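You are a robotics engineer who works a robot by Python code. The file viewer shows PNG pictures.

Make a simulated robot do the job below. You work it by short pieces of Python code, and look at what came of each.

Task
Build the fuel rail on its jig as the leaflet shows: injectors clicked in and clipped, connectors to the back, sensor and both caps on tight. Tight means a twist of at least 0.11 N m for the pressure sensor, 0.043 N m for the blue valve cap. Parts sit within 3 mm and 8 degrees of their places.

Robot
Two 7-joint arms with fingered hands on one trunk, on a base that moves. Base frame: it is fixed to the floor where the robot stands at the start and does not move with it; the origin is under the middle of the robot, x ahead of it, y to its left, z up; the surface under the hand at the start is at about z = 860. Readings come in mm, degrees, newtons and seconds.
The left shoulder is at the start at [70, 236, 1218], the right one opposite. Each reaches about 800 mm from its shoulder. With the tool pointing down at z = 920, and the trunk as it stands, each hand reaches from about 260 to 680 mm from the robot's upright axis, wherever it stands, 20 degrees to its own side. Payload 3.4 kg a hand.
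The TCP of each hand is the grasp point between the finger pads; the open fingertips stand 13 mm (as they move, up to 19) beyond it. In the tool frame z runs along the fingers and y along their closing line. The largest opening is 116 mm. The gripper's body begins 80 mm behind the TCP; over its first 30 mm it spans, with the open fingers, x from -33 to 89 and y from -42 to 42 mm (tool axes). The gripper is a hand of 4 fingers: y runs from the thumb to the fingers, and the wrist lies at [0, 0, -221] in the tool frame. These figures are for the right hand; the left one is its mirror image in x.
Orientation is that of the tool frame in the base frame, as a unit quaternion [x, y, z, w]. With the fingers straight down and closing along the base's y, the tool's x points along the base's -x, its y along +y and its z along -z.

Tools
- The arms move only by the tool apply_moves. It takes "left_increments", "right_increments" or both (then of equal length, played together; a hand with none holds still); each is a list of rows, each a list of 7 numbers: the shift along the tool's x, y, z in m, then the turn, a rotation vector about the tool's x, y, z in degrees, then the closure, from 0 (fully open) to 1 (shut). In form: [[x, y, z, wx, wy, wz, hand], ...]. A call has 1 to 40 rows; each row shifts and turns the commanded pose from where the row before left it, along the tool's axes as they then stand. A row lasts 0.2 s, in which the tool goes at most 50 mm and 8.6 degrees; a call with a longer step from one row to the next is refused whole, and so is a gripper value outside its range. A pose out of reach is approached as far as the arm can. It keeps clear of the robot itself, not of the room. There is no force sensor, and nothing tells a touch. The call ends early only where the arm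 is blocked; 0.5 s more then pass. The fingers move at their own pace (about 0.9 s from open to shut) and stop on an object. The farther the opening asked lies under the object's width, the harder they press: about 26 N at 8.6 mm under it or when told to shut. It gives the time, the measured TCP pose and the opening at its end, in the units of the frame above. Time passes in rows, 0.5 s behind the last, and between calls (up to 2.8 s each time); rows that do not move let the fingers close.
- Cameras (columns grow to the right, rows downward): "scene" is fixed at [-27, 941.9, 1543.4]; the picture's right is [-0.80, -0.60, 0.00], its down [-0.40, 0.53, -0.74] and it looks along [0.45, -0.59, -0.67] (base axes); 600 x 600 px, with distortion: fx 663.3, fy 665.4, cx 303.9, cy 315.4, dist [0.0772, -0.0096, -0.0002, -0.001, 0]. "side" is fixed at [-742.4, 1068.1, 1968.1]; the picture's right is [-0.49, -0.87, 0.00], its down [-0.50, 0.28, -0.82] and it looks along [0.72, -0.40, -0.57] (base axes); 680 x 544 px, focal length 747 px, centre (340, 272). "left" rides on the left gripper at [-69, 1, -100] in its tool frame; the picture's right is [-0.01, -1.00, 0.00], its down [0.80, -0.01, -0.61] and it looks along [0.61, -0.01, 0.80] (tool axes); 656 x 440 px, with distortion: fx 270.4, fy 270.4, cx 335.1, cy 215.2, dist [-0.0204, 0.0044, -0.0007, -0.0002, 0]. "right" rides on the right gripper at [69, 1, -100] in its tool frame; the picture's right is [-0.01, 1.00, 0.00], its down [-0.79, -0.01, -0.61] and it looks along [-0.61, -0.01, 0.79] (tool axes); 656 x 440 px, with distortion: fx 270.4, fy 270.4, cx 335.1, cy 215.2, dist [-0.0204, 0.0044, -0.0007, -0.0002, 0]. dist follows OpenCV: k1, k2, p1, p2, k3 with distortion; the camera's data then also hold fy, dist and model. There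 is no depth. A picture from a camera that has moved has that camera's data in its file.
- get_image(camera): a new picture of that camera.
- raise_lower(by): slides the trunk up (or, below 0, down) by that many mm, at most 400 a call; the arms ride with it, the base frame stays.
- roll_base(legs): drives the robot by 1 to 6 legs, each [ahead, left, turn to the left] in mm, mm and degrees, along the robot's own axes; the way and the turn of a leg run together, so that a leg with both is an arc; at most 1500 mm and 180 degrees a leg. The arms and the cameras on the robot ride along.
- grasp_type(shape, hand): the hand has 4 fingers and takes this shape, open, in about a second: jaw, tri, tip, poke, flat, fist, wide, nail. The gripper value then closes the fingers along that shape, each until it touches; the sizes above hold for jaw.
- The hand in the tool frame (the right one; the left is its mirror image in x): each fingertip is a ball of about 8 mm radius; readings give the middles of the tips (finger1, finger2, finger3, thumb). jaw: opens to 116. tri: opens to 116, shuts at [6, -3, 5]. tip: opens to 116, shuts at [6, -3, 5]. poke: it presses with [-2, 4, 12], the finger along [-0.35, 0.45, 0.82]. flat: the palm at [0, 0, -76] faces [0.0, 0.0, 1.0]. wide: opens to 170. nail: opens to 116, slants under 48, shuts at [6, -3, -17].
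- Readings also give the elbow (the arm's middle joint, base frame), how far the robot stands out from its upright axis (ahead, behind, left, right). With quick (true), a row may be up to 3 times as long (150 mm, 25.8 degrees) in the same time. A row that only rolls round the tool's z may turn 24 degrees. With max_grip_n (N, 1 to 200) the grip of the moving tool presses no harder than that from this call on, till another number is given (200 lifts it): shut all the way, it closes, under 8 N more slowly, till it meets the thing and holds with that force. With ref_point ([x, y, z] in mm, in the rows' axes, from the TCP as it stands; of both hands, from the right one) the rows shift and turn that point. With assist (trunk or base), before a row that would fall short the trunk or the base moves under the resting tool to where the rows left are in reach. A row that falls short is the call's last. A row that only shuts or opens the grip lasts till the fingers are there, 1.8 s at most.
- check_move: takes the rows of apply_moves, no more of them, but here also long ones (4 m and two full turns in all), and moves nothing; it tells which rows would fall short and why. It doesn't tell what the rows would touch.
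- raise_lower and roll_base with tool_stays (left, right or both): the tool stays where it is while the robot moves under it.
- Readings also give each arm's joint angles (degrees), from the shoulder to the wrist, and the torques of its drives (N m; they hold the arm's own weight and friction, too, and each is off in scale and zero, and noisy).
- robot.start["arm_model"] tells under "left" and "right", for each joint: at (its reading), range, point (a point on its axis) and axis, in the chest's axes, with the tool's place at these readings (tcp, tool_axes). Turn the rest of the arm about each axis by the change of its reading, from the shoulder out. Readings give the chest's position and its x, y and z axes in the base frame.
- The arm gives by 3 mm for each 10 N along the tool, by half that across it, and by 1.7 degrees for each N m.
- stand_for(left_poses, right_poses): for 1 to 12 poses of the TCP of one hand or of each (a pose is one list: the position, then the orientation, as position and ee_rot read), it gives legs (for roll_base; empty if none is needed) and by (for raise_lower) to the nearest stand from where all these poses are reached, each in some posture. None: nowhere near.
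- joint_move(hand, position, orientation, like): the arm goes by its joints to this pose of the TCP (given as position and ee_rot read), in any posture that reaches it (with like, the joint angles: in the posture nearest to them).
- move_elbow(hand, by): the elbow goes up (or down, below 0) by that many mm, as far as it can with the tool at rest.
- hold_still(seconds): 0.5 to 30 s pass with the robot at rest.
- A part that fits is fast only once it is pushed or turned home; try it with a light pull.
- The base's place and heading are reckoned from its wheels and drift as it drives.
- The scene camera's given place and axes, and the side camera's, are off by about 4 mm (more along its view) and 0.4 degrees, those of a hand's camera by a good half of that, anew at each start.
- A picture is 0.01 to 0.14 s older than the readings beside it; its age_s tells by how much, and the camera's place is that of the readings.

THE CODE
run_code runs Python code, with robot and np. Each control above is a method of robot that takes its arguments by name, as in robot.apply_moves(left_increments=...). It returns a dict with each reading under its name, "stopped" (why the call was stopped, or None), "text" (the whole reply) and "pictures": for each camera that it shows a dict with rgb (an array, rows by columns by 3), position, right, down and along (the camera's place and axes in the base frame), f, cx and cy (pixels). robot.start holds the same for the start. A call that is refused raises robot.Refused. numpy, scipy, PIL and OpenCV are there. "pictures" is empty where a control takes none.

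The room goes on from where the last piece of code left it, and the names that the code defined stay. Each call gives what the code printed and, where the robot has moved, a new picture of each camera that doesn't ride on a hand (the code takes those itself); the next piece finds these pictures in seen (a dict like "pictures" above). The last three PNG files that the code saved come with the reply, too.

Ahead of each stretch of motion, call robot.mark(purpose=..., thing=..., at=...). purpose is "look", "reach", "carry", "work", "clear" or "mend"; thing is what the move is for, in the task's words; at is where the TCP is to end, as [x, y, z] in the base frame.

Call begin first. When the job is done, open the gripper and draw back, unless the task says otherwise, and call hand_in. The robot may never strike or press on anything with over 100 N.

Request:
begin()

```text
The code runs in /workdir/runs/start0.
time: 0.0
left_position: [303.9, 469.0, 1123.4]
left_ee_rot: [0.0, 1.0, 0.0, -0.001]
left_grip_width: 115.8
left_shape: jaw
left_fingertips: [[-19.6, 66.0, 5.5], [19.4, 66.3, 4.4], [19.2, -66.4, 5.3], [-18.4, -65.8, 5.2]]
left_joint angles: [29.4, 135.0, -32.2, 117.0, -53.1, 78.3, -90.9]
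left_joint torques: [1.96, 6.66, 4.0, -2.48, -0.02, -0.02, -0.16]
left_elbow: [-1.2, 440.5, 1391.1]
right_position: [486.1, 6.4, 1210.0]
right_ee_rot: [0.0, 1.0, -0.001, -0.001]
right_grip_width: 116.0
right_shape: jaw
right_fingertips: [[18.6, 65.6, 5.1], [-18.8, 65.7, 5.9], [-18.9, -65.7, 4.6], [19.0, -65.9, 5.5]]
right_joint angles: [128.6, 3.8, -108.5, 62.4, -49.4, 95.8, 144.4]
right_joint torques: [17.12, 1.66, 3.47, -2.88, -0.01, 0.07, 0.1]
right_elbow: [287.8, -227.9, 1385.6]
trunk travel left (down, up): [-725.0, 215.0]
robot x, y, heading: [0.9, 1.0, -0.1]
stands out: [535.0, 263.0, 546.0, 298.0]
chest position: [1.8, 3.0, 1218.3]
chest axes: [[1.0, 0.0, -0.002], [0.0, 1.0, -0.0016], [0.002, 0.0016, 1.0]]
at 0 s; pictures: scene, side
```

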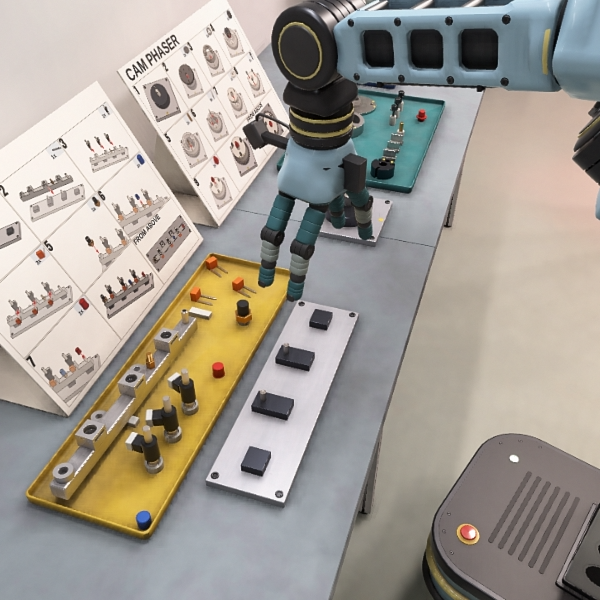

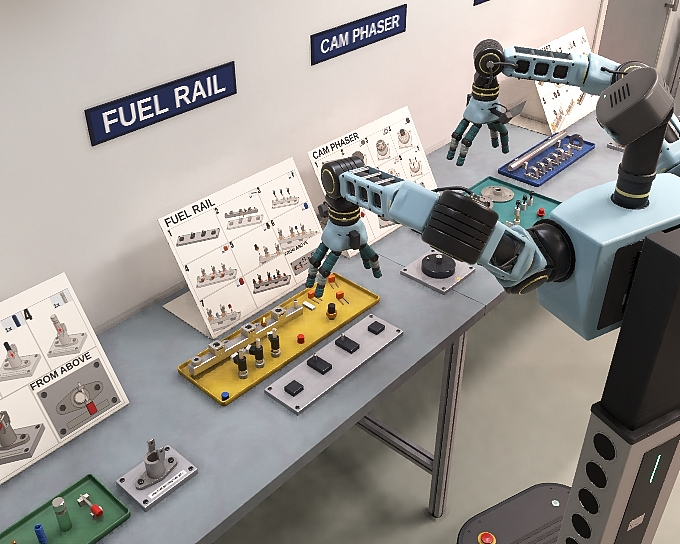

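```python
from PIL import Image
import cv2, json
print(robot.start.keys())
print(robot.start['arm_model'])
P={}
for c in ['scene','side','left','right']:
    r=robot.get_image(camera=c)
    P[c]=r['pictures'][c]
    print(c,{k:v for k,v in P[c].items() if k!='rgb'})
def save(a,name,box=None,s=1):
    im=Image.fromarray(a)
    if box: im=im.crop(box)
    if s!=1: im=im.resize((int(im.width*s),int(im.height*s)),Image.LANCZOS)
    im.save(name)
save(P['left']['rgb'],'a.png',s=2)
save(P['right']['rgb'],'b.png',s=1.5)
save(P['scene']['rgb'],'c.png',(0,60,400,560),s=2.5)
```

```text
dict_keys(['stopped', 'text', 'time', 'left_position', 'left_ee_rot', 'left_grip_width', 'left_shape', 'left_fingertips', 'left_joint angles', 'left_joint torques', 'left_elbow', 'right_position', 'right_ee_rot', 'right_grip_width', 'right_shape', 'right_fingertips', 'right_joint angles', 'right_joint torques', 'right_elbow', 'trunk travel left (down, up)', 'robot x, y, heading', 'stands out', 'chest position', 'chest axes', 'pictures', 'arm_model'])
{'left': {'at': [29.44, 135.01, -32.21, 116.97, -53.11, 78.33, -90.89], 'range': [[-66.0, 170.0], [-23.0, 147.0], [-147.0, 147.0], [2.0, 144.0], [-164.0, 164.0], [-115.0, 115.0], [-172.0, 172.0]], 'point': [[67.6, 167.3, 0.5], [67.6, 234.2, 0.6], [39.0, 292.1, 51.2], [-1.4, 438.1, 171.7], [96.9, 462.5, 169.3], [299.1, 465.8, 128.2], [299.3, 465.9, 73.2]], 'axis': [[0.0, -1.0, -0.0016], [0.8699, -0.0008, 0.4932], [0.3488, -0.706, -0.6163], [-0.1687, 0.5996, -0.7823], [-0.9798, -0.0157, 0.1992], [-0.0155, 0.9999, 0.0024], [-0.003, -0.0025, 1.0]], 'slides': [False, False, False, False, False, False, False], 'tcp': [299.8, 466.3, -93.2], 'tool_axes': [[-1.0, -0.0001, -0.003], [-0.0001, 1.0, 0.0025], [0.003, 0.0025, -1.0]]}, 'right': {'at': [128.57, 3.76,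 -108.52, 62.45, -49.36, 95.83, 144.36], 'range': [[-66.0, 170.0], [-23.0, 147.0], [-147.0, 147.0], [2.0, 144.0], [-164.0, 164.0], [-115.0, 115.0], [-172.0, 172.0]], 'point': [[67.6, -171.1, 0.0], [67.6, -238.0, -0.2], [131.5, -243.5, 51.0], [287.7, -229.1, 164.4], [360.5, -164.8, 193.2], [480.1, 2.0, 214.7], [480.3, 2.1, 159.7]], 'axis': [[0.0, -1.0, -0.0016], [0.6249, 0.0012, -0.7807], [0.779, -0.0666, 0.6235], [-0.5763, 0.3158, 0.7538], [0.5794, 0.8083, 0.1043], [-0.8127, 0.5827, -0.0014], [0.0027, 0.0014, -1.0]], 'slides': [False, False, False, False, False, False, False], 'tcp': [480.7, 2.3, -6.7], 'tool_axes': [[-1.0, 0.0, -0.0027], [0.0, 1.0, 0.0014], [0.0027, 0.0014, -1.0]]}}
scene {'position': array([ -27. ,  941.9, 1543.4]), 'right': array([-0.7965, -0.6047,  0.    ]), 'down': array([-0.4038,  0.5319, -0.7443]), 'along': array([ 0.4501, -0.5928, -0.6678]), 'f': 663.3, 'cx': 303.9, 'cy': 315.4, 'fy': 665.4, 'dist': array([ 0.0772, -0.0096, -0.0002, -0.001 ,  0.    ]), 'model': 'radial', 'age_s': 0.092}
side {'position': array([-742.4, 1068.1, 1968.1]), 'right': array([-0.4867, -0.8736,  0.    ]), 'down': array([-0.4992,  0.2781, -0.8207]), 'along': array([ 0.7169, -0.3994, -0.5714]), 'f': 747.3, 'cx': 340.0, 'cy': 272.0, 'age_s': 0.112}
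left {'position': array([ 373. ,  470.9, 1221. ]), 'right': array([ 0.0088, -1.    ,  0.001 ]), 'down': array([-0.794 , -0.0063,  0.6079]), 'along': array([-0.6078, -0.0061, -0.794 ]), 'f': 270.4, 'cx': 335.1, 'cy': 215.2, 'fy': 270.4, 'dist': array([-0.0204,  0.0044, -0.0007, -0.0002,  0.    ]), 'model': 'radial', 'age_s': 0.026}
right {'position': array([ 416. ,    7. , 1308.8]), 'right': array([ 0.0095,  1.    , -0.0024]), 'down': array([ 0.7952, -0.006 ,  0.6063]), 'along': array([ 0.6063, -0.0077, -0.7952]), 'f': 270.4, 'cx': 335.1, 'cy': 215.2, 'fy': 270.4, 'dist': array([-0.0204,  0.0044, -0.0007, -0.0002,  0.    ]), 'model': 'radial', 'age_s': 0.045}
at 0 s; pictures: a.png, b.png, c.png
```

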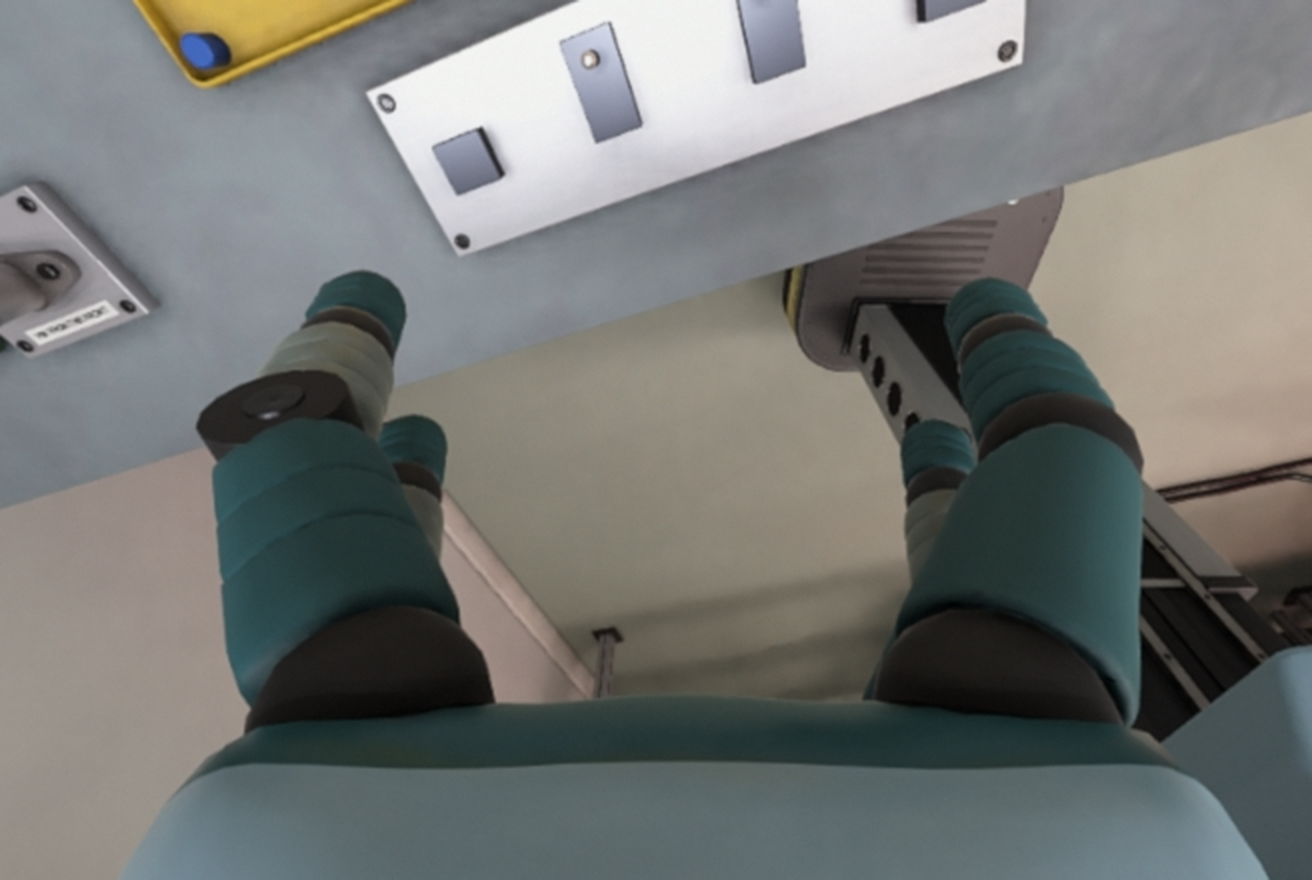

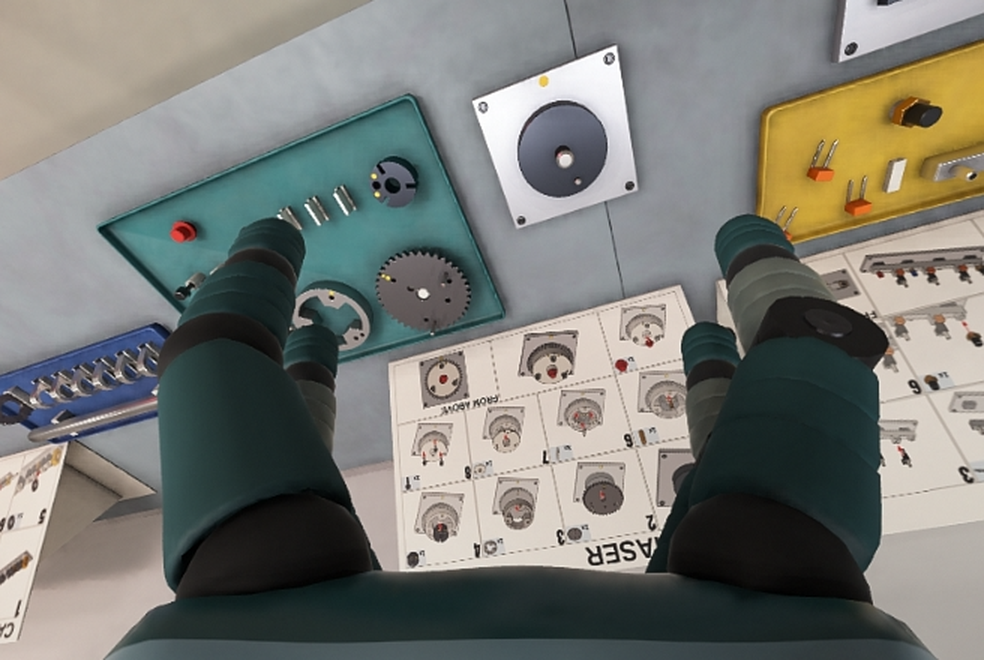

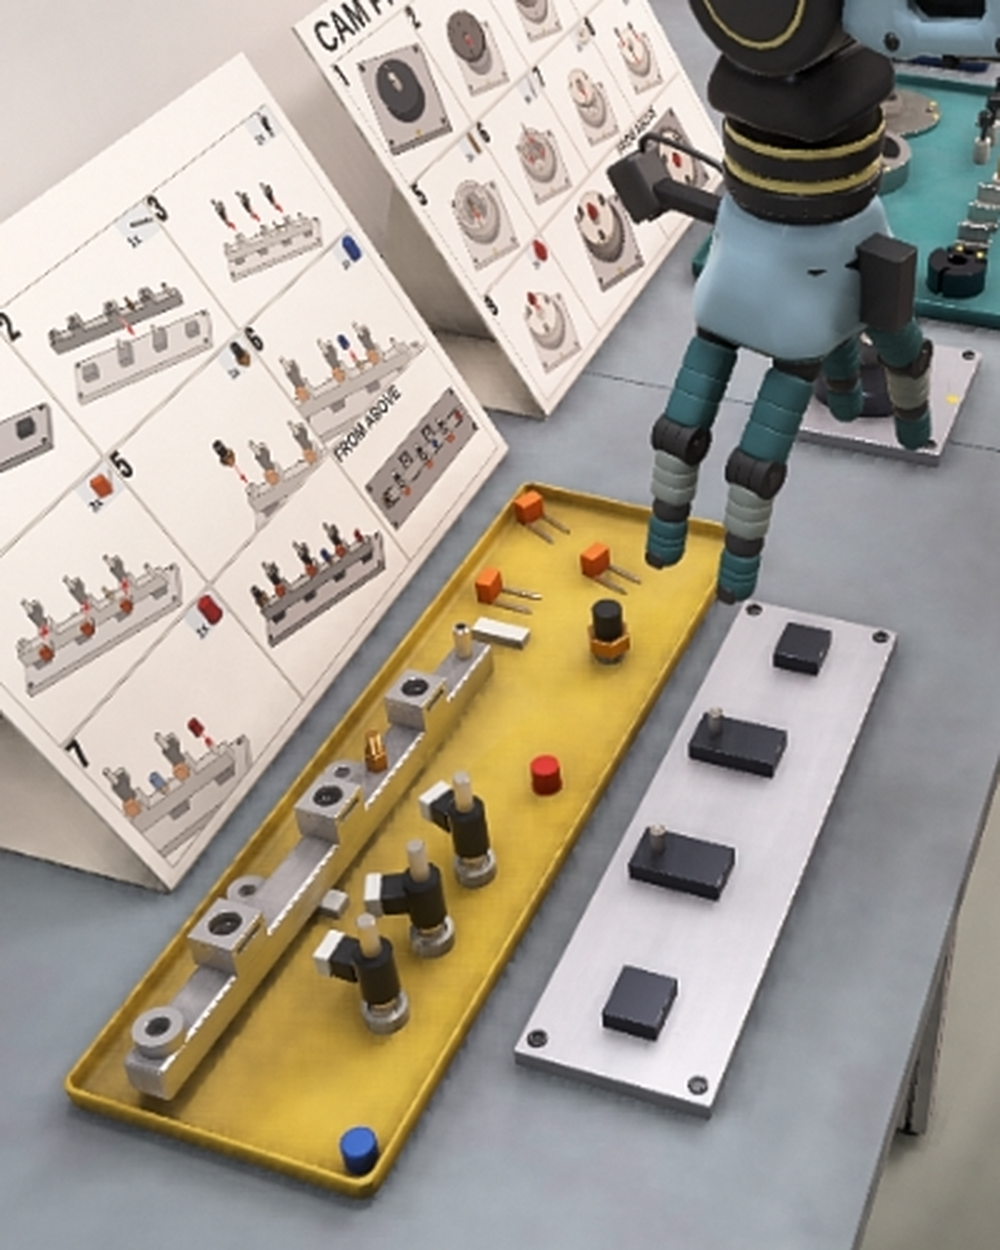

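```python
from scipy.spatial.transform import Rotation as Rot
def K(c):
    return np.array([[c['f'],0,c['cx']],[0,c.get('fy',c['f']),c['cy']],[0,0,1.]])
def Dd(c): return np.array(c.get('dist',np.zeros(5)),float)
def Rm(c):
    R=np.array([c['right'],c['down'],c['along']],float)
    u,s,vt=np.linalg.svd(R); return u@vt
def proj(c,X):
    X=np.asarray(X,float); sh=X.shape[:-1]
    Y=(X.reshape(-1,3)-c['position'])@Rm(c).T
    x=Y[:,0]/Y[:,2]; y=Y[:,1]/Y[:,2]; d=Dd(c); r2=x*x+y*y
    k=1+d[0]*r2+d[1]*r2**2+d[4]*r2**3
    xd=x*k+2*d[2]*x*y+d[3]*(r2+2*x*x); yd=y*k+d[2]*(r2+2*y*y)+2*d[3]*x*y
    Kk=K(c)
    uv=np.stack([Kk[0,0]*xd+Kk[0,2],Kk[1,1]*yd+Kk[1,2]],-1)
    uv[Y[:,2]<=0]=-1e4
    return uv.reshape(sh+(2,))
def ray(c,uv):
    p=cv2.undistortPoints(np.array([[uv]],float),K(c),Dd(c))[0,0]
    d=Rm(c).T@np.array([p[0],p[1],1]); return d/np.linalg.norm(d)
def onz(c,uv,z):
    d=ray(c,uv); return c['position']+d*(z-c['position'][2])/d[2]
def tri(*obs):
    A=np.zeros((3,3));b=np.zeros(3)
    for c,uv in obs:
        d=ray(c,uv);M=np.eye(3)-np.outer(d,d);A+=M;b+=M@c['position']
    X=np.linalg.solve(A,b)
    return X,[np.round(proj(c,X)-uv,1) for c,uv in obs]
def rect(c,O,ex,ey,w,h,s):
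    gx,gy=np.meshgrid(np.arange(int(w*s))/s,np.arange(int(h*s))/s)
    X=np.asarray(O)+gx[...,None]*np.asarray(ex)+gy[...,None]*np.asarray(ey)
    uv=proj(c,X).astype(np.float32)
    return cv2.remap(c['rgb'],uv[...,0],uv[...,1],cv2.INTER_CUBIC)
np.set_printoptions(precision=2,suppress=True)
S=P['scene'];D=P['side'];L=P['left'];Rr=P['right']
print('jig screws')
print(tri((S,(215,475.5)),(L,(193,51)),(D,(272,390))))
print(tri((S,(279,494)),(L,(231,120.5)),(D,(297,408))))
print(tri((S,(352,314.5)),(L,(503.5,25)),(D,(398,331))))
print('leaflet')
print(tri((S,(68,416)),(D,(212,339))))
print(tri((S,(98,82)),(D,(294,157))))
print(tri((S,(203,239)),(D,(334,262))))
save(D['rgb'],'a.png',(150,140,420,420),s=4.5)
```

```text
jig screws
(array([336.64, 632.9 , 864.06]), [array([3.2, 2.5]), array([-0.8, -2.1]), array([-0.6, -1.3])])
(array([259.33, 608.24, 866.39]), [array([2.3, 2.5]), array([-2.6, -2.4]), array([ 1.1, -1.2])])
(array([365.8 , 295.38, 869.6 ]), [array([3.2, 0.3]), array([-4.4, -3.7]), array([ 0.6, -1.4])])
leaflet
(array([566.67, 676.83, 851.57]), [array([-0.8,  1.3]), array([ 0.6, -0.6])])
(array([ 850.12,  317.62, 1108.9 ]), [array([0.5, 0.7]), array([-0.2, -0.4])])
(array([692.11, 286.93, 863.7 ]), [array([0. , 0.3]), array([ 0. , -0.2])])
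at 0 s; pictures: a.png
```

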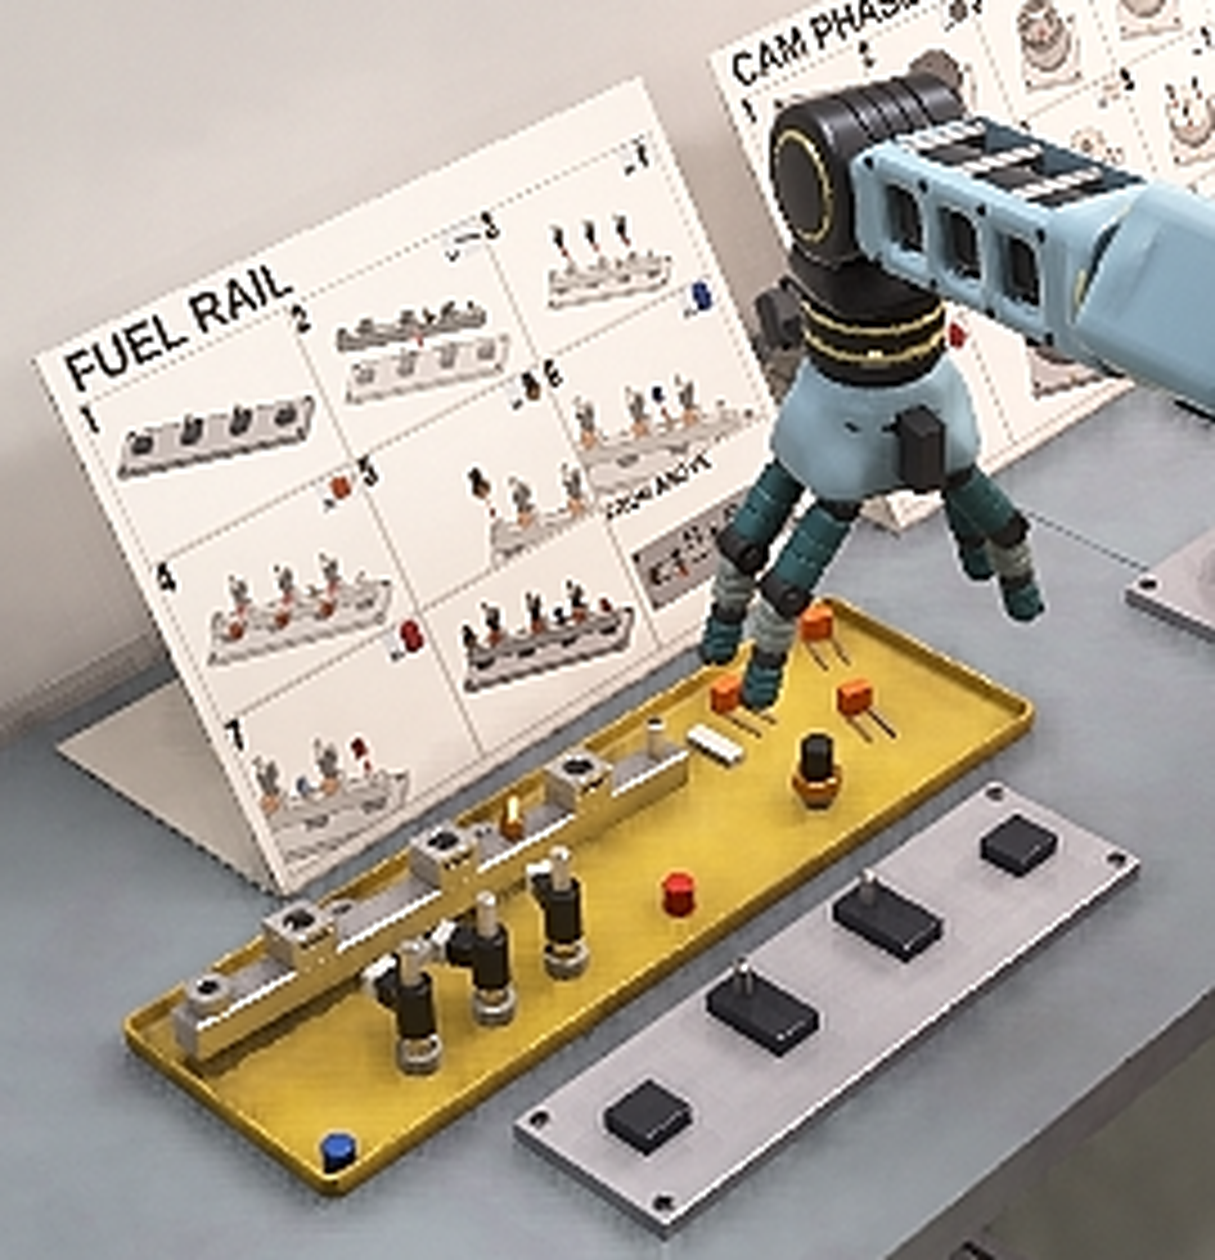

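```python
def getp(cam,n=1):
    ps=[robot.get_image(camera=cam)['pictures'][cam] for i in range(n)]
    c=dict(ps[-1]); c['rgb']=np.clip(np.mean([p['rgb'].astype(float) for p in ps],0)+.5,0,255).astype(np.uint8)
    return c
S=getp('scene',8);D=getp('side',8);L=getp('left',4);Rr=getp('right',4)
A=np.array([566.67, 676.83, 855]);B=np.array([692.11, 286.93, 860 ]);C=np.array([ 850.12,  317.62, 1108.9 ])
ex=(B-A)/np.linalg.norm(B-A); ey=B-C; ey-=ex*(ey@ex); h=np.linalg.norm(ey); ey/=h
print(np.linalg.norm(B-A),h,ex,ey)
save(rect(S,A-ey*h-10*ex,ex,ey,440,h+10,3.4),'a.png')
save(rect(D,A-ey*h-10*ex,ex,ey,440,h+10,3),'b.png')
print(robot.get_image(camera='side')['text'][:200])
```

```text
409.61226007042325 295.5787065252259 [ 0.31 -0.95  0.01] [-0.51 -0.18 -0.84]
taken
at 0 s; pictures: a.png, b.png
```

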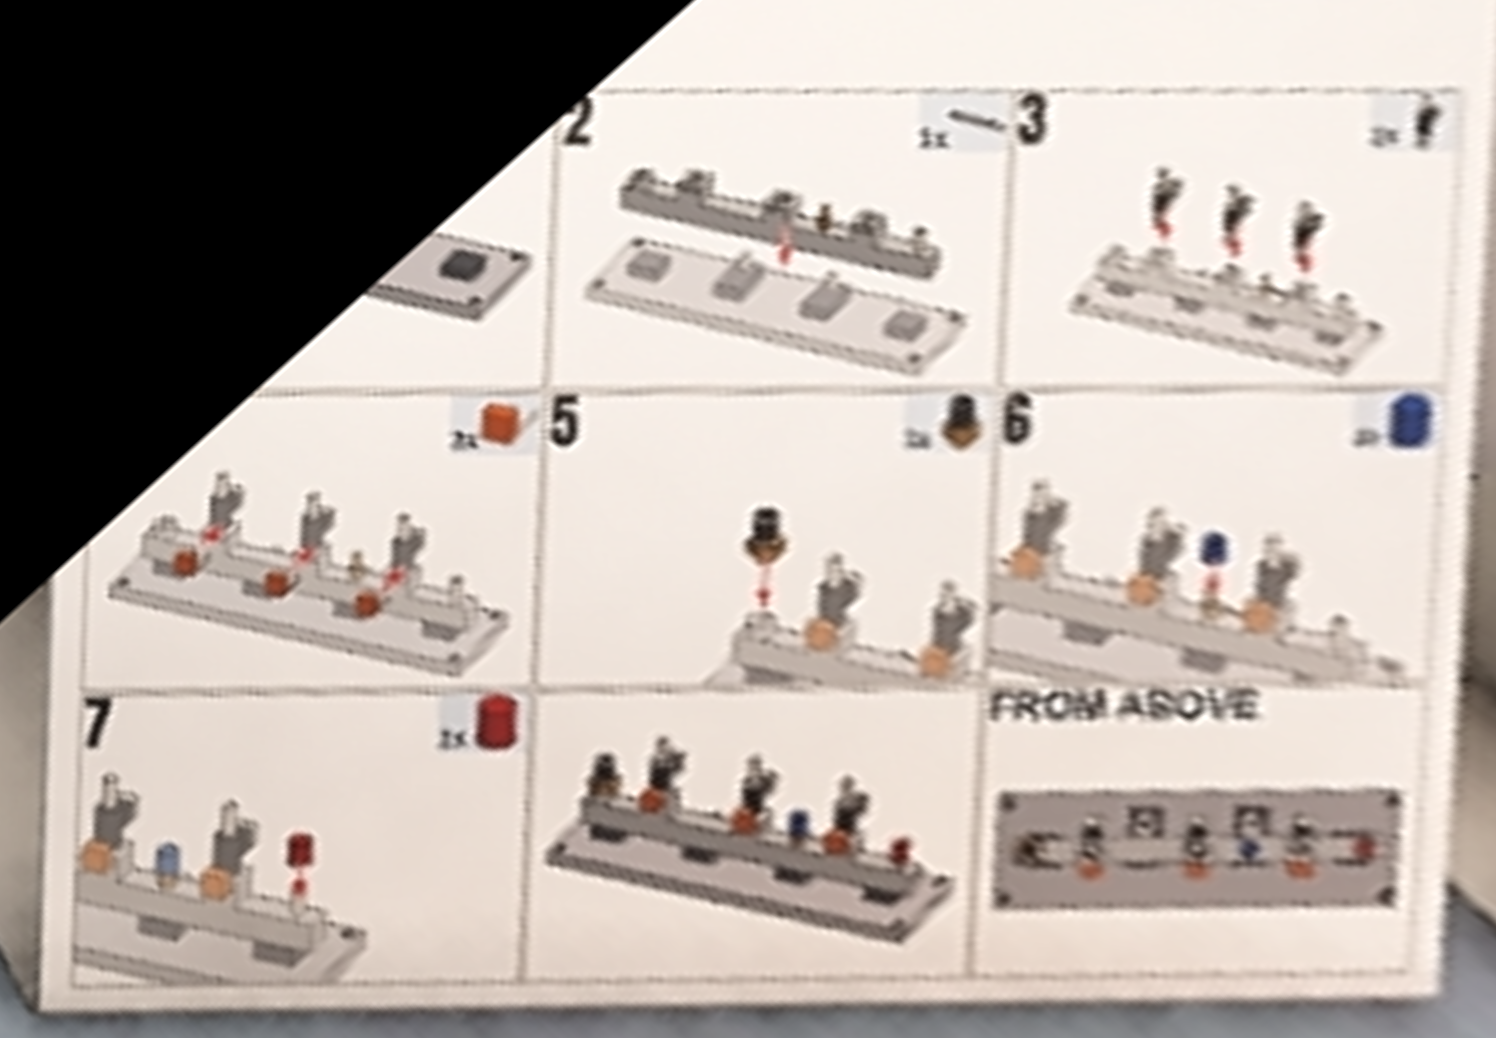

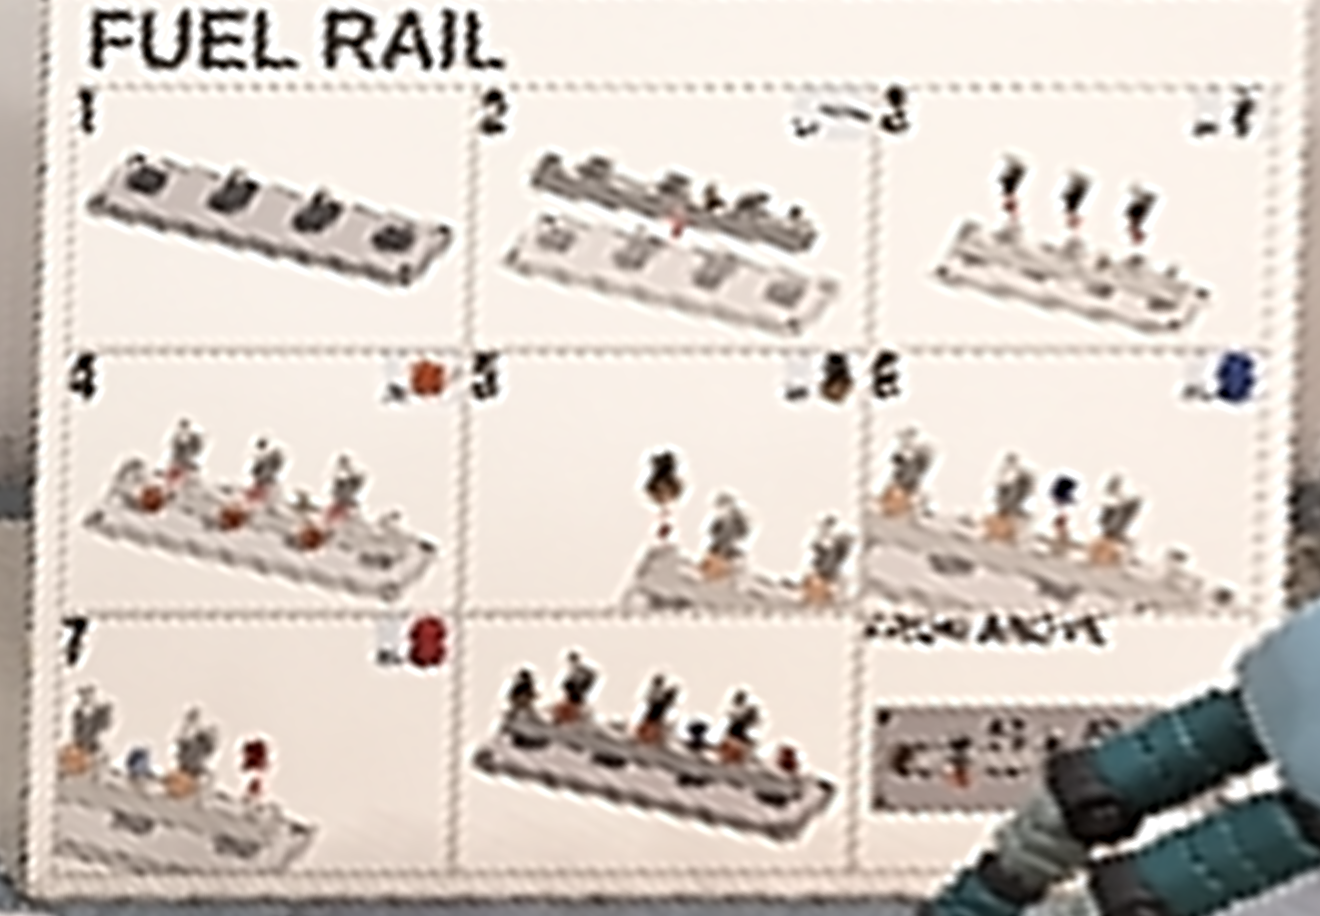

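```python
ang=np.radians(18.8)
U=np.array([np.sin(ang),-np.cos(ang),0]);V=np.array([np.cos(ang),np.sin(ang),0]);Z=np.array([0,0,1.])
O=np.array([351.2,464.1,0])
def B2W(p): return O+p[0]*U+p[1]*V+p[2]*Z
def W2B(X): d=np.asarray(X)-O; return np.stack([d@U,d@V,d@Z],-1)
from PIL import ImageDraw
def top(c,u0,u1,v0,v1,z,s,grid=50):
    im=rect(c,B2W([u0,v1,z]),U,-V,u1-u0,v1-v0,s)
    im=Image.fromarray(im);d=ImageDraw.Draw(im)
    if grid:
        for u in range(int(np.ceil(u0/grid))*grid,int(u1),grid):
            d.line([((u-u0)*s,0),((u-u0)*s,8)],fill=(255,0,0));d.text(((u-u0)*s+2,8),str(u),fill=(255,0,0))
        for v in range(int(np.ceil(v0/grid))*grid,int(v1),grid):
            d.line([(0,(v1-v)*s),(8,(v1-v)*s)],fill=(255,0,0));d.text((10,(v1-v)*s-4),str(v),fill=(255,0,0))
    return np.array(im)
save(top(S,-280,300,-150,330,862,2.5),'a.png')
save(S['rgb'],'b.png',(20,340,240,550),s=6)
save(S['rgb'],'c.png',(130,240,330,420),s=6.5)
print(W2B([0,0,0]))
```

```text
[ 326.16 -482.03    0.  ]
at 0 s; pictures: a.png, b.png, c.png
```

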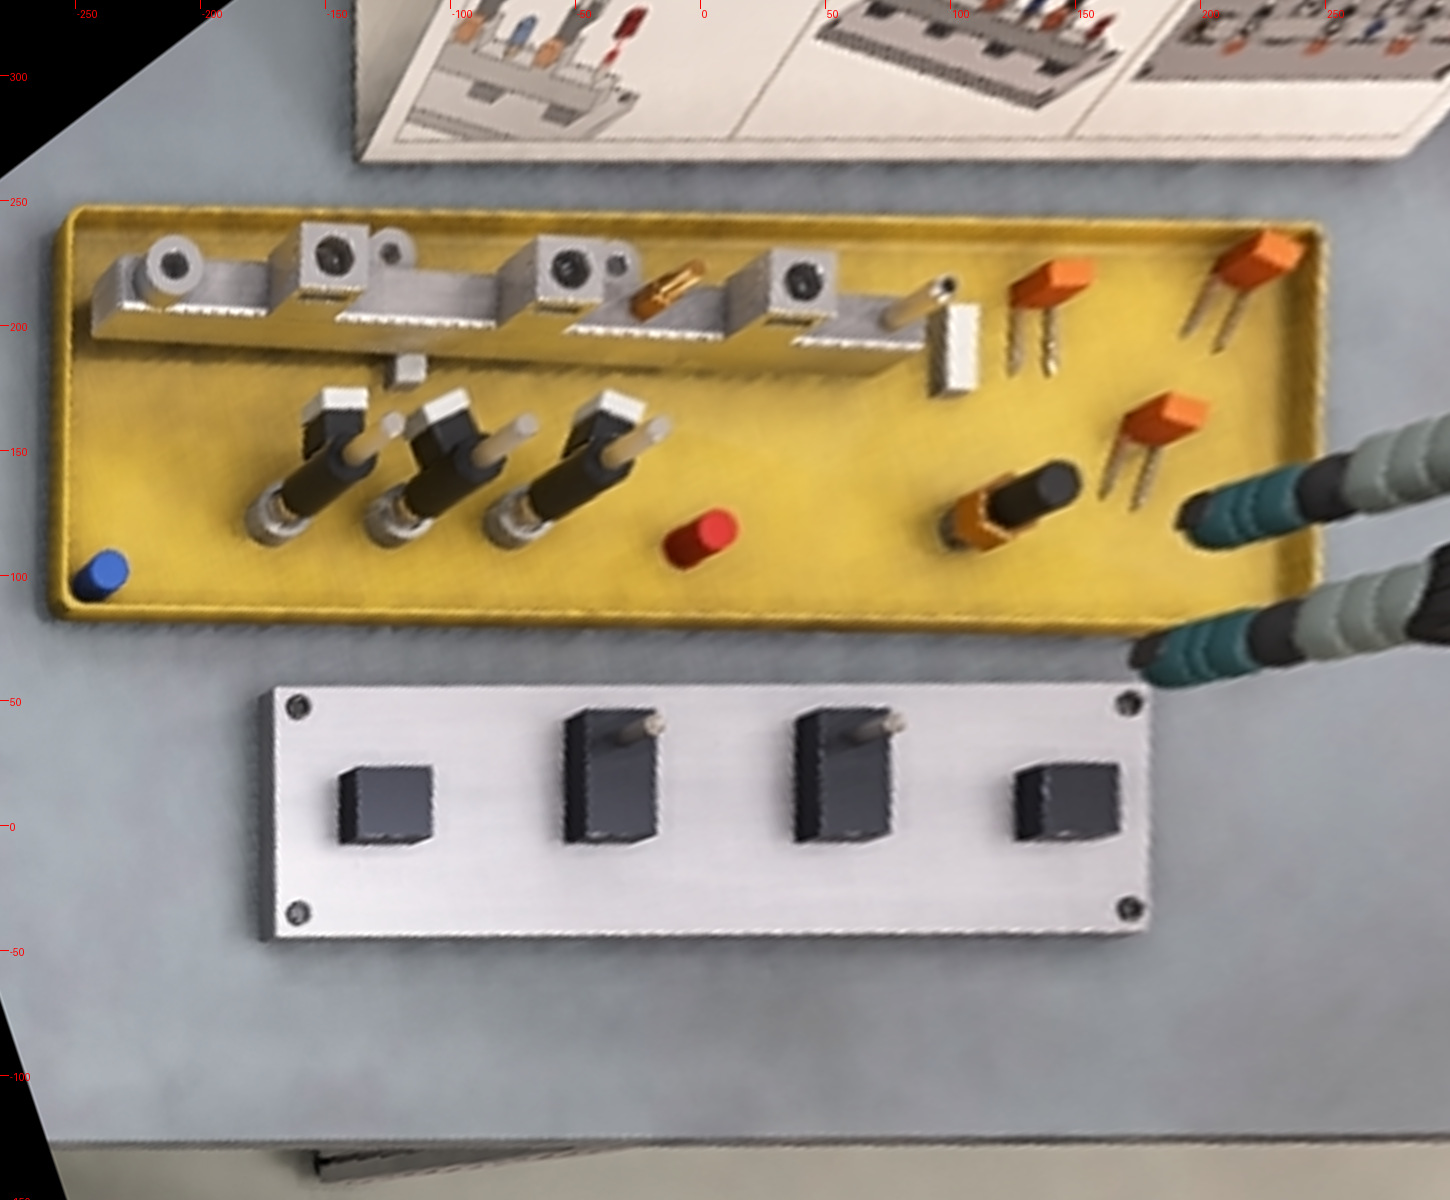

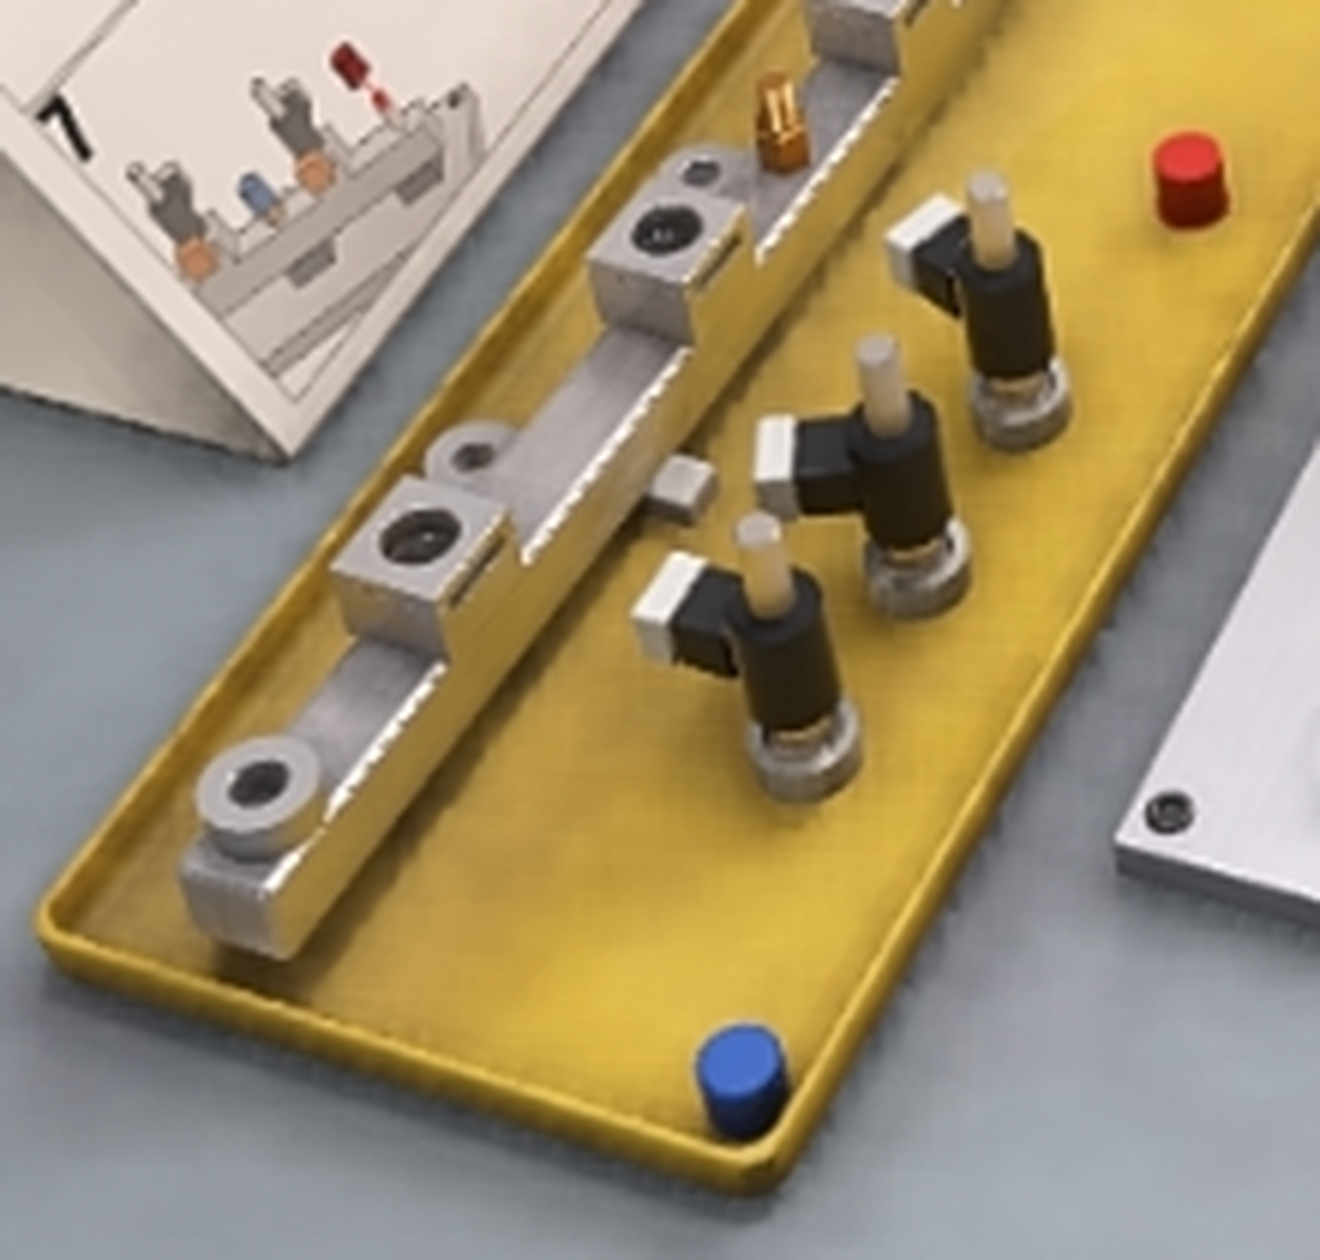

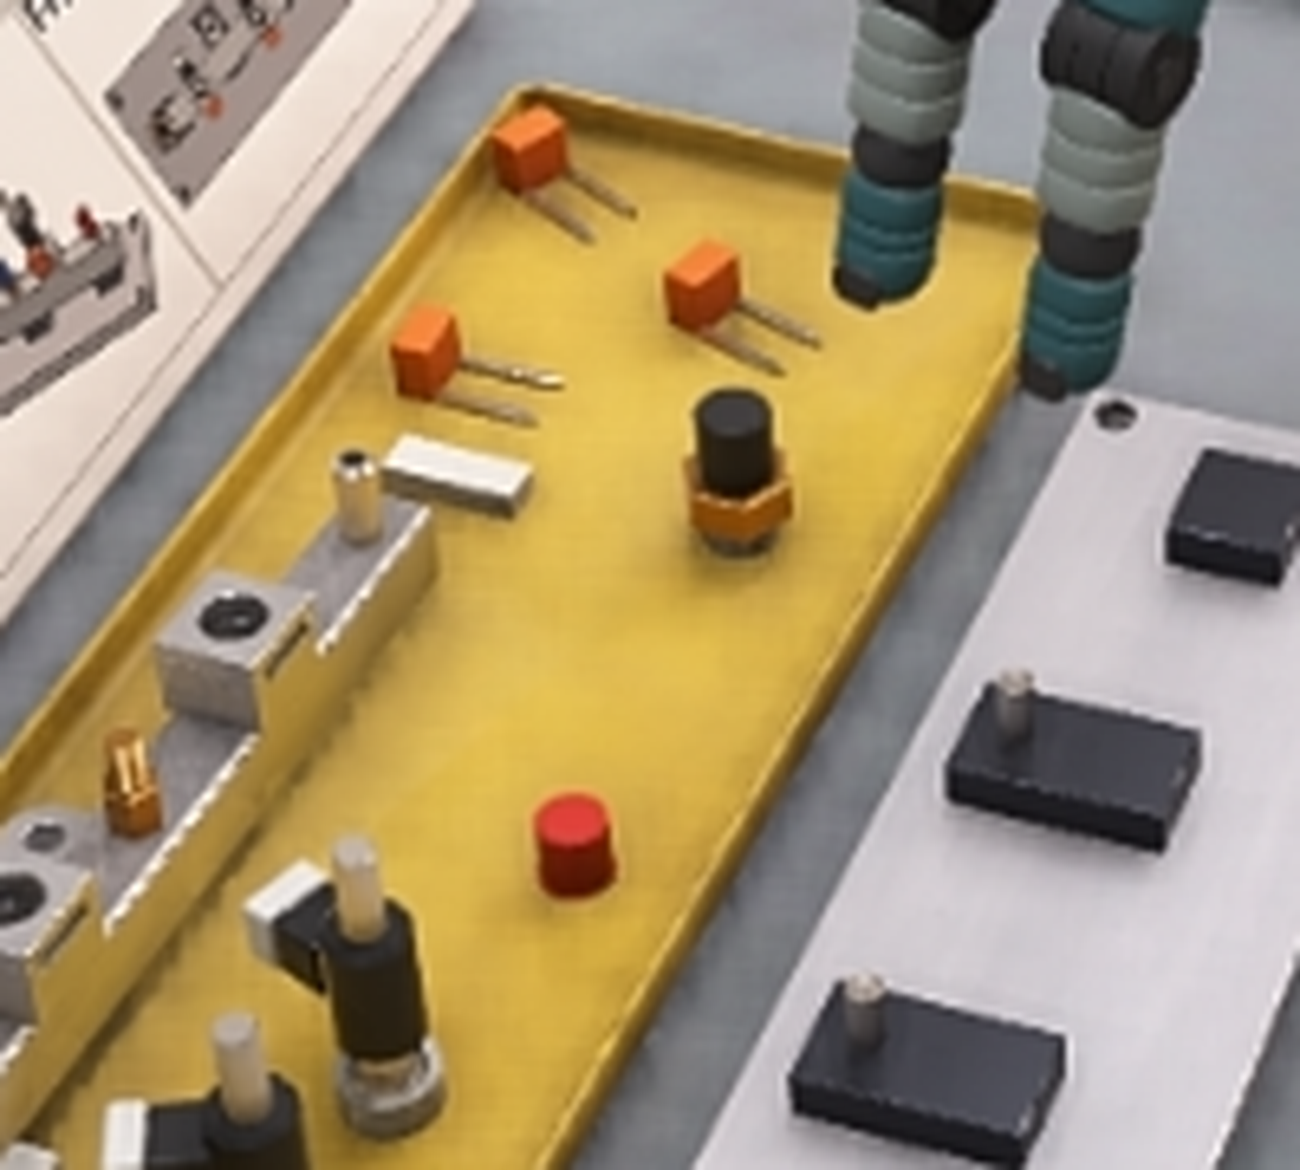

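```python
print('estop',tri((S,(468,533)),(D,(487,539))))
print('white dot',tri((S,(514,458)),(D,(555,503))))
for nm,uv in [('leg foot',(437,516))]:
    print(nm,W2B(onz(D,uv,0)))
print('leg scene',W2B(onz(S,(365,513),0)))
for uv in [(500,434),(470,460),(440,505),(430,545),(540,438),(600,468)]:
    print(uv,onz(S,uv,280))
save(D['rgb'],'a.png',(250,150,680,544),s=3)
AM=robot.start['arm_model']
def fk(h,q,all=False):
    m=AM[h];R=np.eye(3);t=np.zeros(3);pts=[];axs=[]
    for i in range(7):
        a=np.array(m['axis'][i]);a=a/np.linalg.norm(a);p=np.array(m['point'][i])
        pts.append(R@p+t);axs.append(R@a)
        Ri=Rot.from_rotvec(a*np.radians(q[i]-m['at'][i])).as_matrix()
        t=t+R@(p-Ri@p);R=R@Ri
    Tt=np.array(m['tool_axes']).T
    out=(R@np.array(m['tcp'])+t,R@Tt)
    return out+(np.array(pts),np.array(axs)) if all else out
for h in ['left','right']:
    p,R,pts,axs=fk(h,[0,0,0,0,0,0,0],True);print(h,p,R,pts,axs,sep='\n')
print(robot.start['text'])
```

```text
estop (array([155.03, 111.46, 216.3 ]), [array([-0.1,  0.2]), array([ 0.1, -0.1])])
white dot (array([ 156.94, -134.43,  213.86]), [array([-0.1,  0.6]), array([ 0.3, -0.5])])
leg foot [383.32 -70.17   0.  ]
leg scene [379.45 -54.53   0.  ]
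(500, 434) [ 202.26 -126.69  280.  ]
(470, 460) [224.63 -16.57 280.  ]
(440, 505) [223.21 128.08 280.  ]
(430, 545) [195.52 222.33 280.  ]
(540, 438) [ 123.94 -172.68  280.  ]
(600, 468) [ -12.89 -174.41  280.  ]
left
[  69.08  235.48 -797.82]
[[-0.  1.  0.]
 [ 1.  0.  0.]
 [ 0.  0. -1.]]
[[  67.6   167.3     0.5 ]
 [  67.6   234.2     0.6 ]
 [  67.79  234.36  -81.44]
 [  96.78  234.57 -272.82]
 [  68.32  234.8  -370.05]
 [  68.7   235.08 -576.42]
 [  68.77  235.21 -631.42]]
[[ 0. -1. -0.]
 [ 1. -0.  0.]
 [-0. -0.  1.]
 [-0. -1. -0.]
 [-0. -0.  1.]
 [-0. -1. -0.]
 [-0. -0.  1.]]
right
[  68.99 -236.72 -798.47]
[[-0.  1.  0.]
 [ 1.  0.  0.]
 [ 0.  0. -1.]]
[[  67.6  -171.1     0.  ]
 [  67.53 -238.     -0.05]
 [  67.73 -237.91  -82.12]
 [  96.77 -237.61 -273.48]
 [  68.25 -237.51 -370.7 ]
 [  68.65 -237.15 -577.07]
 [  68.71 -237.04 -632.07]]
[[ 0. -1. -0.]
 [-1. -0. -0.]
 [ 0.  0. -1.]
 [ 0. -1. -0.]
 [ 0.  0. -1.]
 [ 0. -1. -0.]
 [ 0.  0. -1.]]
time: 0.0
left_position: [303.9, 469.0, 1123.4]
left_ee_rot: [0.0, 1.0, 0.0, -0.001]
left_grip_width: 115.8
left_shape: jaw
left_fingertips: [[-19.6, 66.0, 5.5], [19.4, 66.3, 4.4], [19.2, -66.4, 5.3], [-18.4, -65.8, 5.2]]
left_joint angles: [29.4, 135.0, -32.2, 117.0, -53.1, 78.3, -90.9]
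left_joint torques: [1.96, 6.66, 4.0, -2.48, -0.02, -0.02, -0.16]
left_elbow: [-1.2, 440.5, 1391.1]
right_position: [486.1, 6.4, 1210.0]
right_ee_rot: [0.0, 1.0, -0.001, -0.001]
right_grip_width: 116.0
right_shape: jaw
right_fingertips: [[18.6, 65.6, 5.1], [-18.8, 65.7, 5.9], [-18.9, -65.7, 4.6], [19.0, -65.9, 5.5]]
right_joint angles: [128.6, 3.8, -108.5, 62.4, -49.4, 95.8, 144.4]
right_joint torques: [17.12, 1.66, 3.47, -2.88, -0.01, 0.07, 0.1]
right_elbow: [287.8, -227.9, 1385.6]
trunk travel left (down, up): [-725.0, 215.0]
robot x, y, heading: [0.9, 1.0, -0.1]
stands out: [535.0, 263.0, 546.0, 298.0]
chest position: [1.8, 3.0, 1218.3]
chest axes: [[1.0, 0.0, -0.002], [0.0, 1.0, -0.0016], [0.002, 0.0016, 1.0]]
at 0 s; pictures: a.png
```

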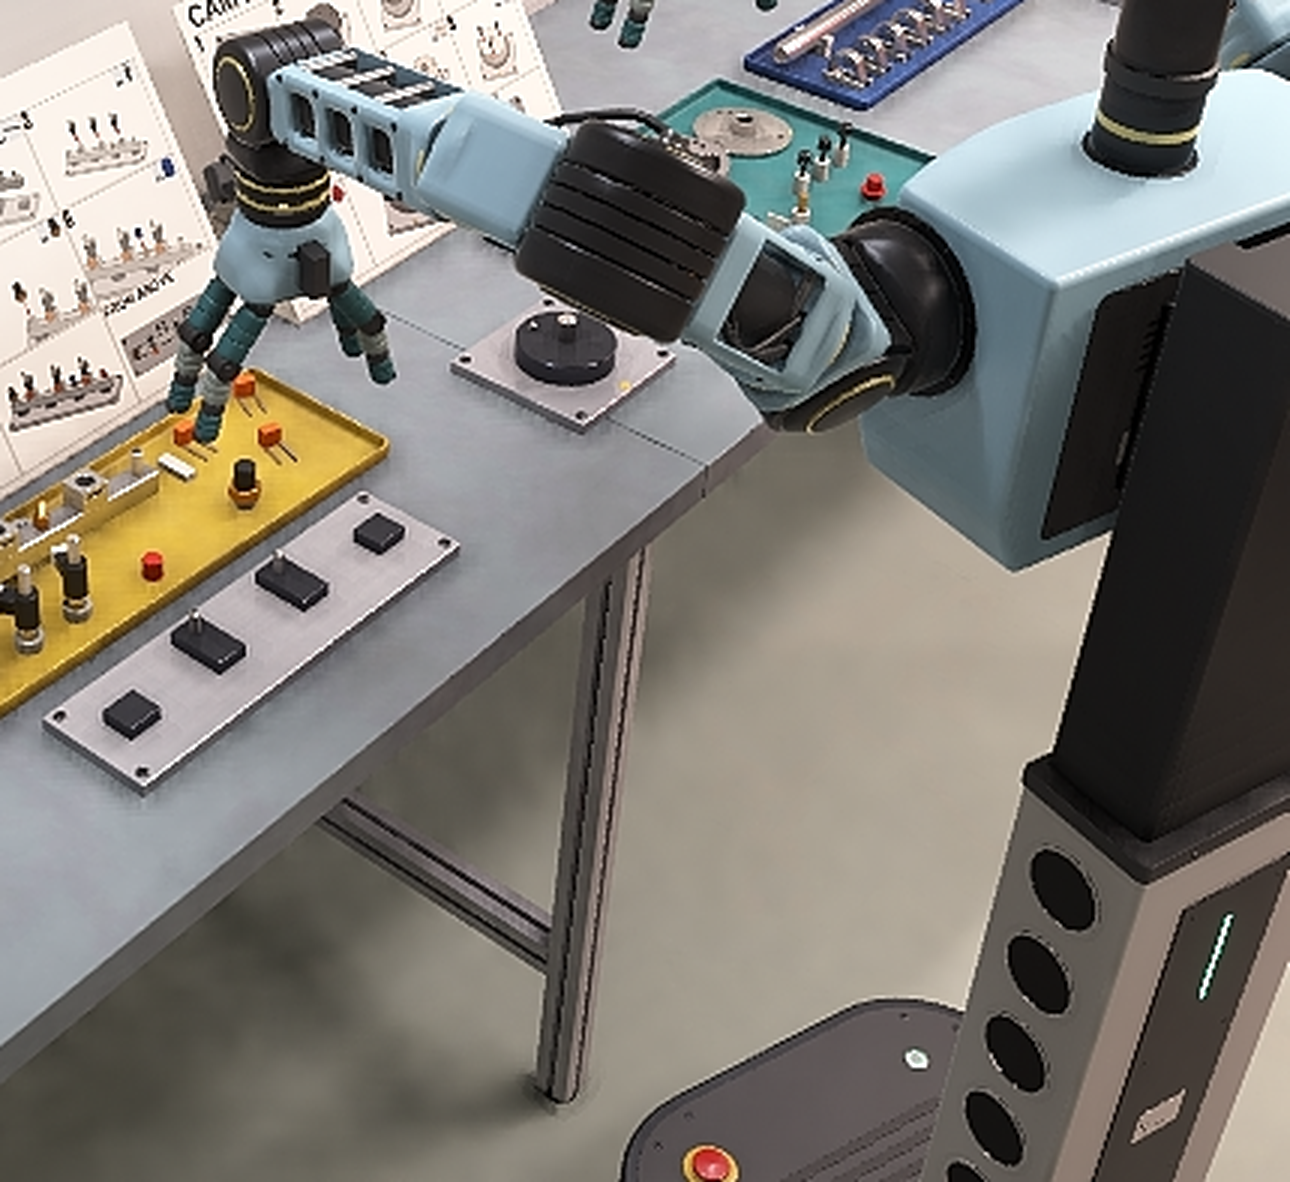

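```python
S0,D0,L0,R0=S,D,L,Rr
tgt=B2W([50,-355,0]);d=tgt[:2]-np.array([0.9,1.0]);th=np.radians(18.9)
a=-(th/2+np.radians(-0.1));body=np.array([[np.cos(a),-np.sin(a)],[np.sin(a),np.cos(a)]])@d/(np.sin(th/2)/(th/2))
print(tgt,body)
robot.mark(purpose='reach',thing='fuel rail',at=B2W([-80,200,890]).tolist())
r=robot.roll_base(legs=[[float(body[0]),float(body[1]),18.9]])
print(r['text'])
L1=getp('left',3);R1=getp('right',3)
save(L1['rgb'],'a.png',s=2);save(R1['rgb'][::-1,::-1].copy(),'b.png',s=2)
```

```text
[ 31.25 302.36   0.  ] [ 79.27 293.76]
time: 2.7
left_position: [164.9, 845.6, 1122.4]
left_ee_rot: [-0.166, 0.986, -0.001, -0.001]
left_grip_width: 115.8
left_shape: jaw
left_fingertips: [[-19.6, 66.0, 5.5], [19.4, 66.3, 4.4], [19.2, -66.4, 5.3], [-18.4, -65.8, 5.2]]
left_joint angles: [29.5, 135.0, -32.3, 116.9, -53.1, 78.4, -91.0]
left_joint torques: [2.25, 7.34, 4.42, -2.19, 0.08, 0.02, -0.12]
left_elbow: [-111.1, 716.9, 1388.9]
right_position: [488.0, 467.2, 1208.2]
right_ee_rot: [-0.166, 0.986, -0.002, -0.001]
right_grip_width: 116.0
right_shape: jaw
right_fingertips: [[18.6, 65.6, 5.1], [-18.8, 65.7, 5.9], [-18.9, -65.7, 4.6], [19.0, -65.9, 5.5]]
right_joint angles: [128.5, 3.6, -108.5, 62.2, -49.3, 95.9, 144.3]
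right_joint torques: [17.95, 2.51, 3.26, -2.89, -0.03, 0.05, 0.13]
right_elbow: [378.2, 183.2, 1379.6]
trunk travel left (down, up): [-725.0, 215.0]
robot x, y, heading: [32.5, 302.2, 19.1]
stands out: [536.0, 263.0, 547.0, 296.0]
chest position: [33.7, 305.7, 1218.3]
chest axes: [[0.9448, 0.3277, -0.0022], [-0.3277, 0.9448, -0.0028], [0.0011, 0.0034, 1.0]]
at 3 s; pictures: scene, side, a.png, b.png
```

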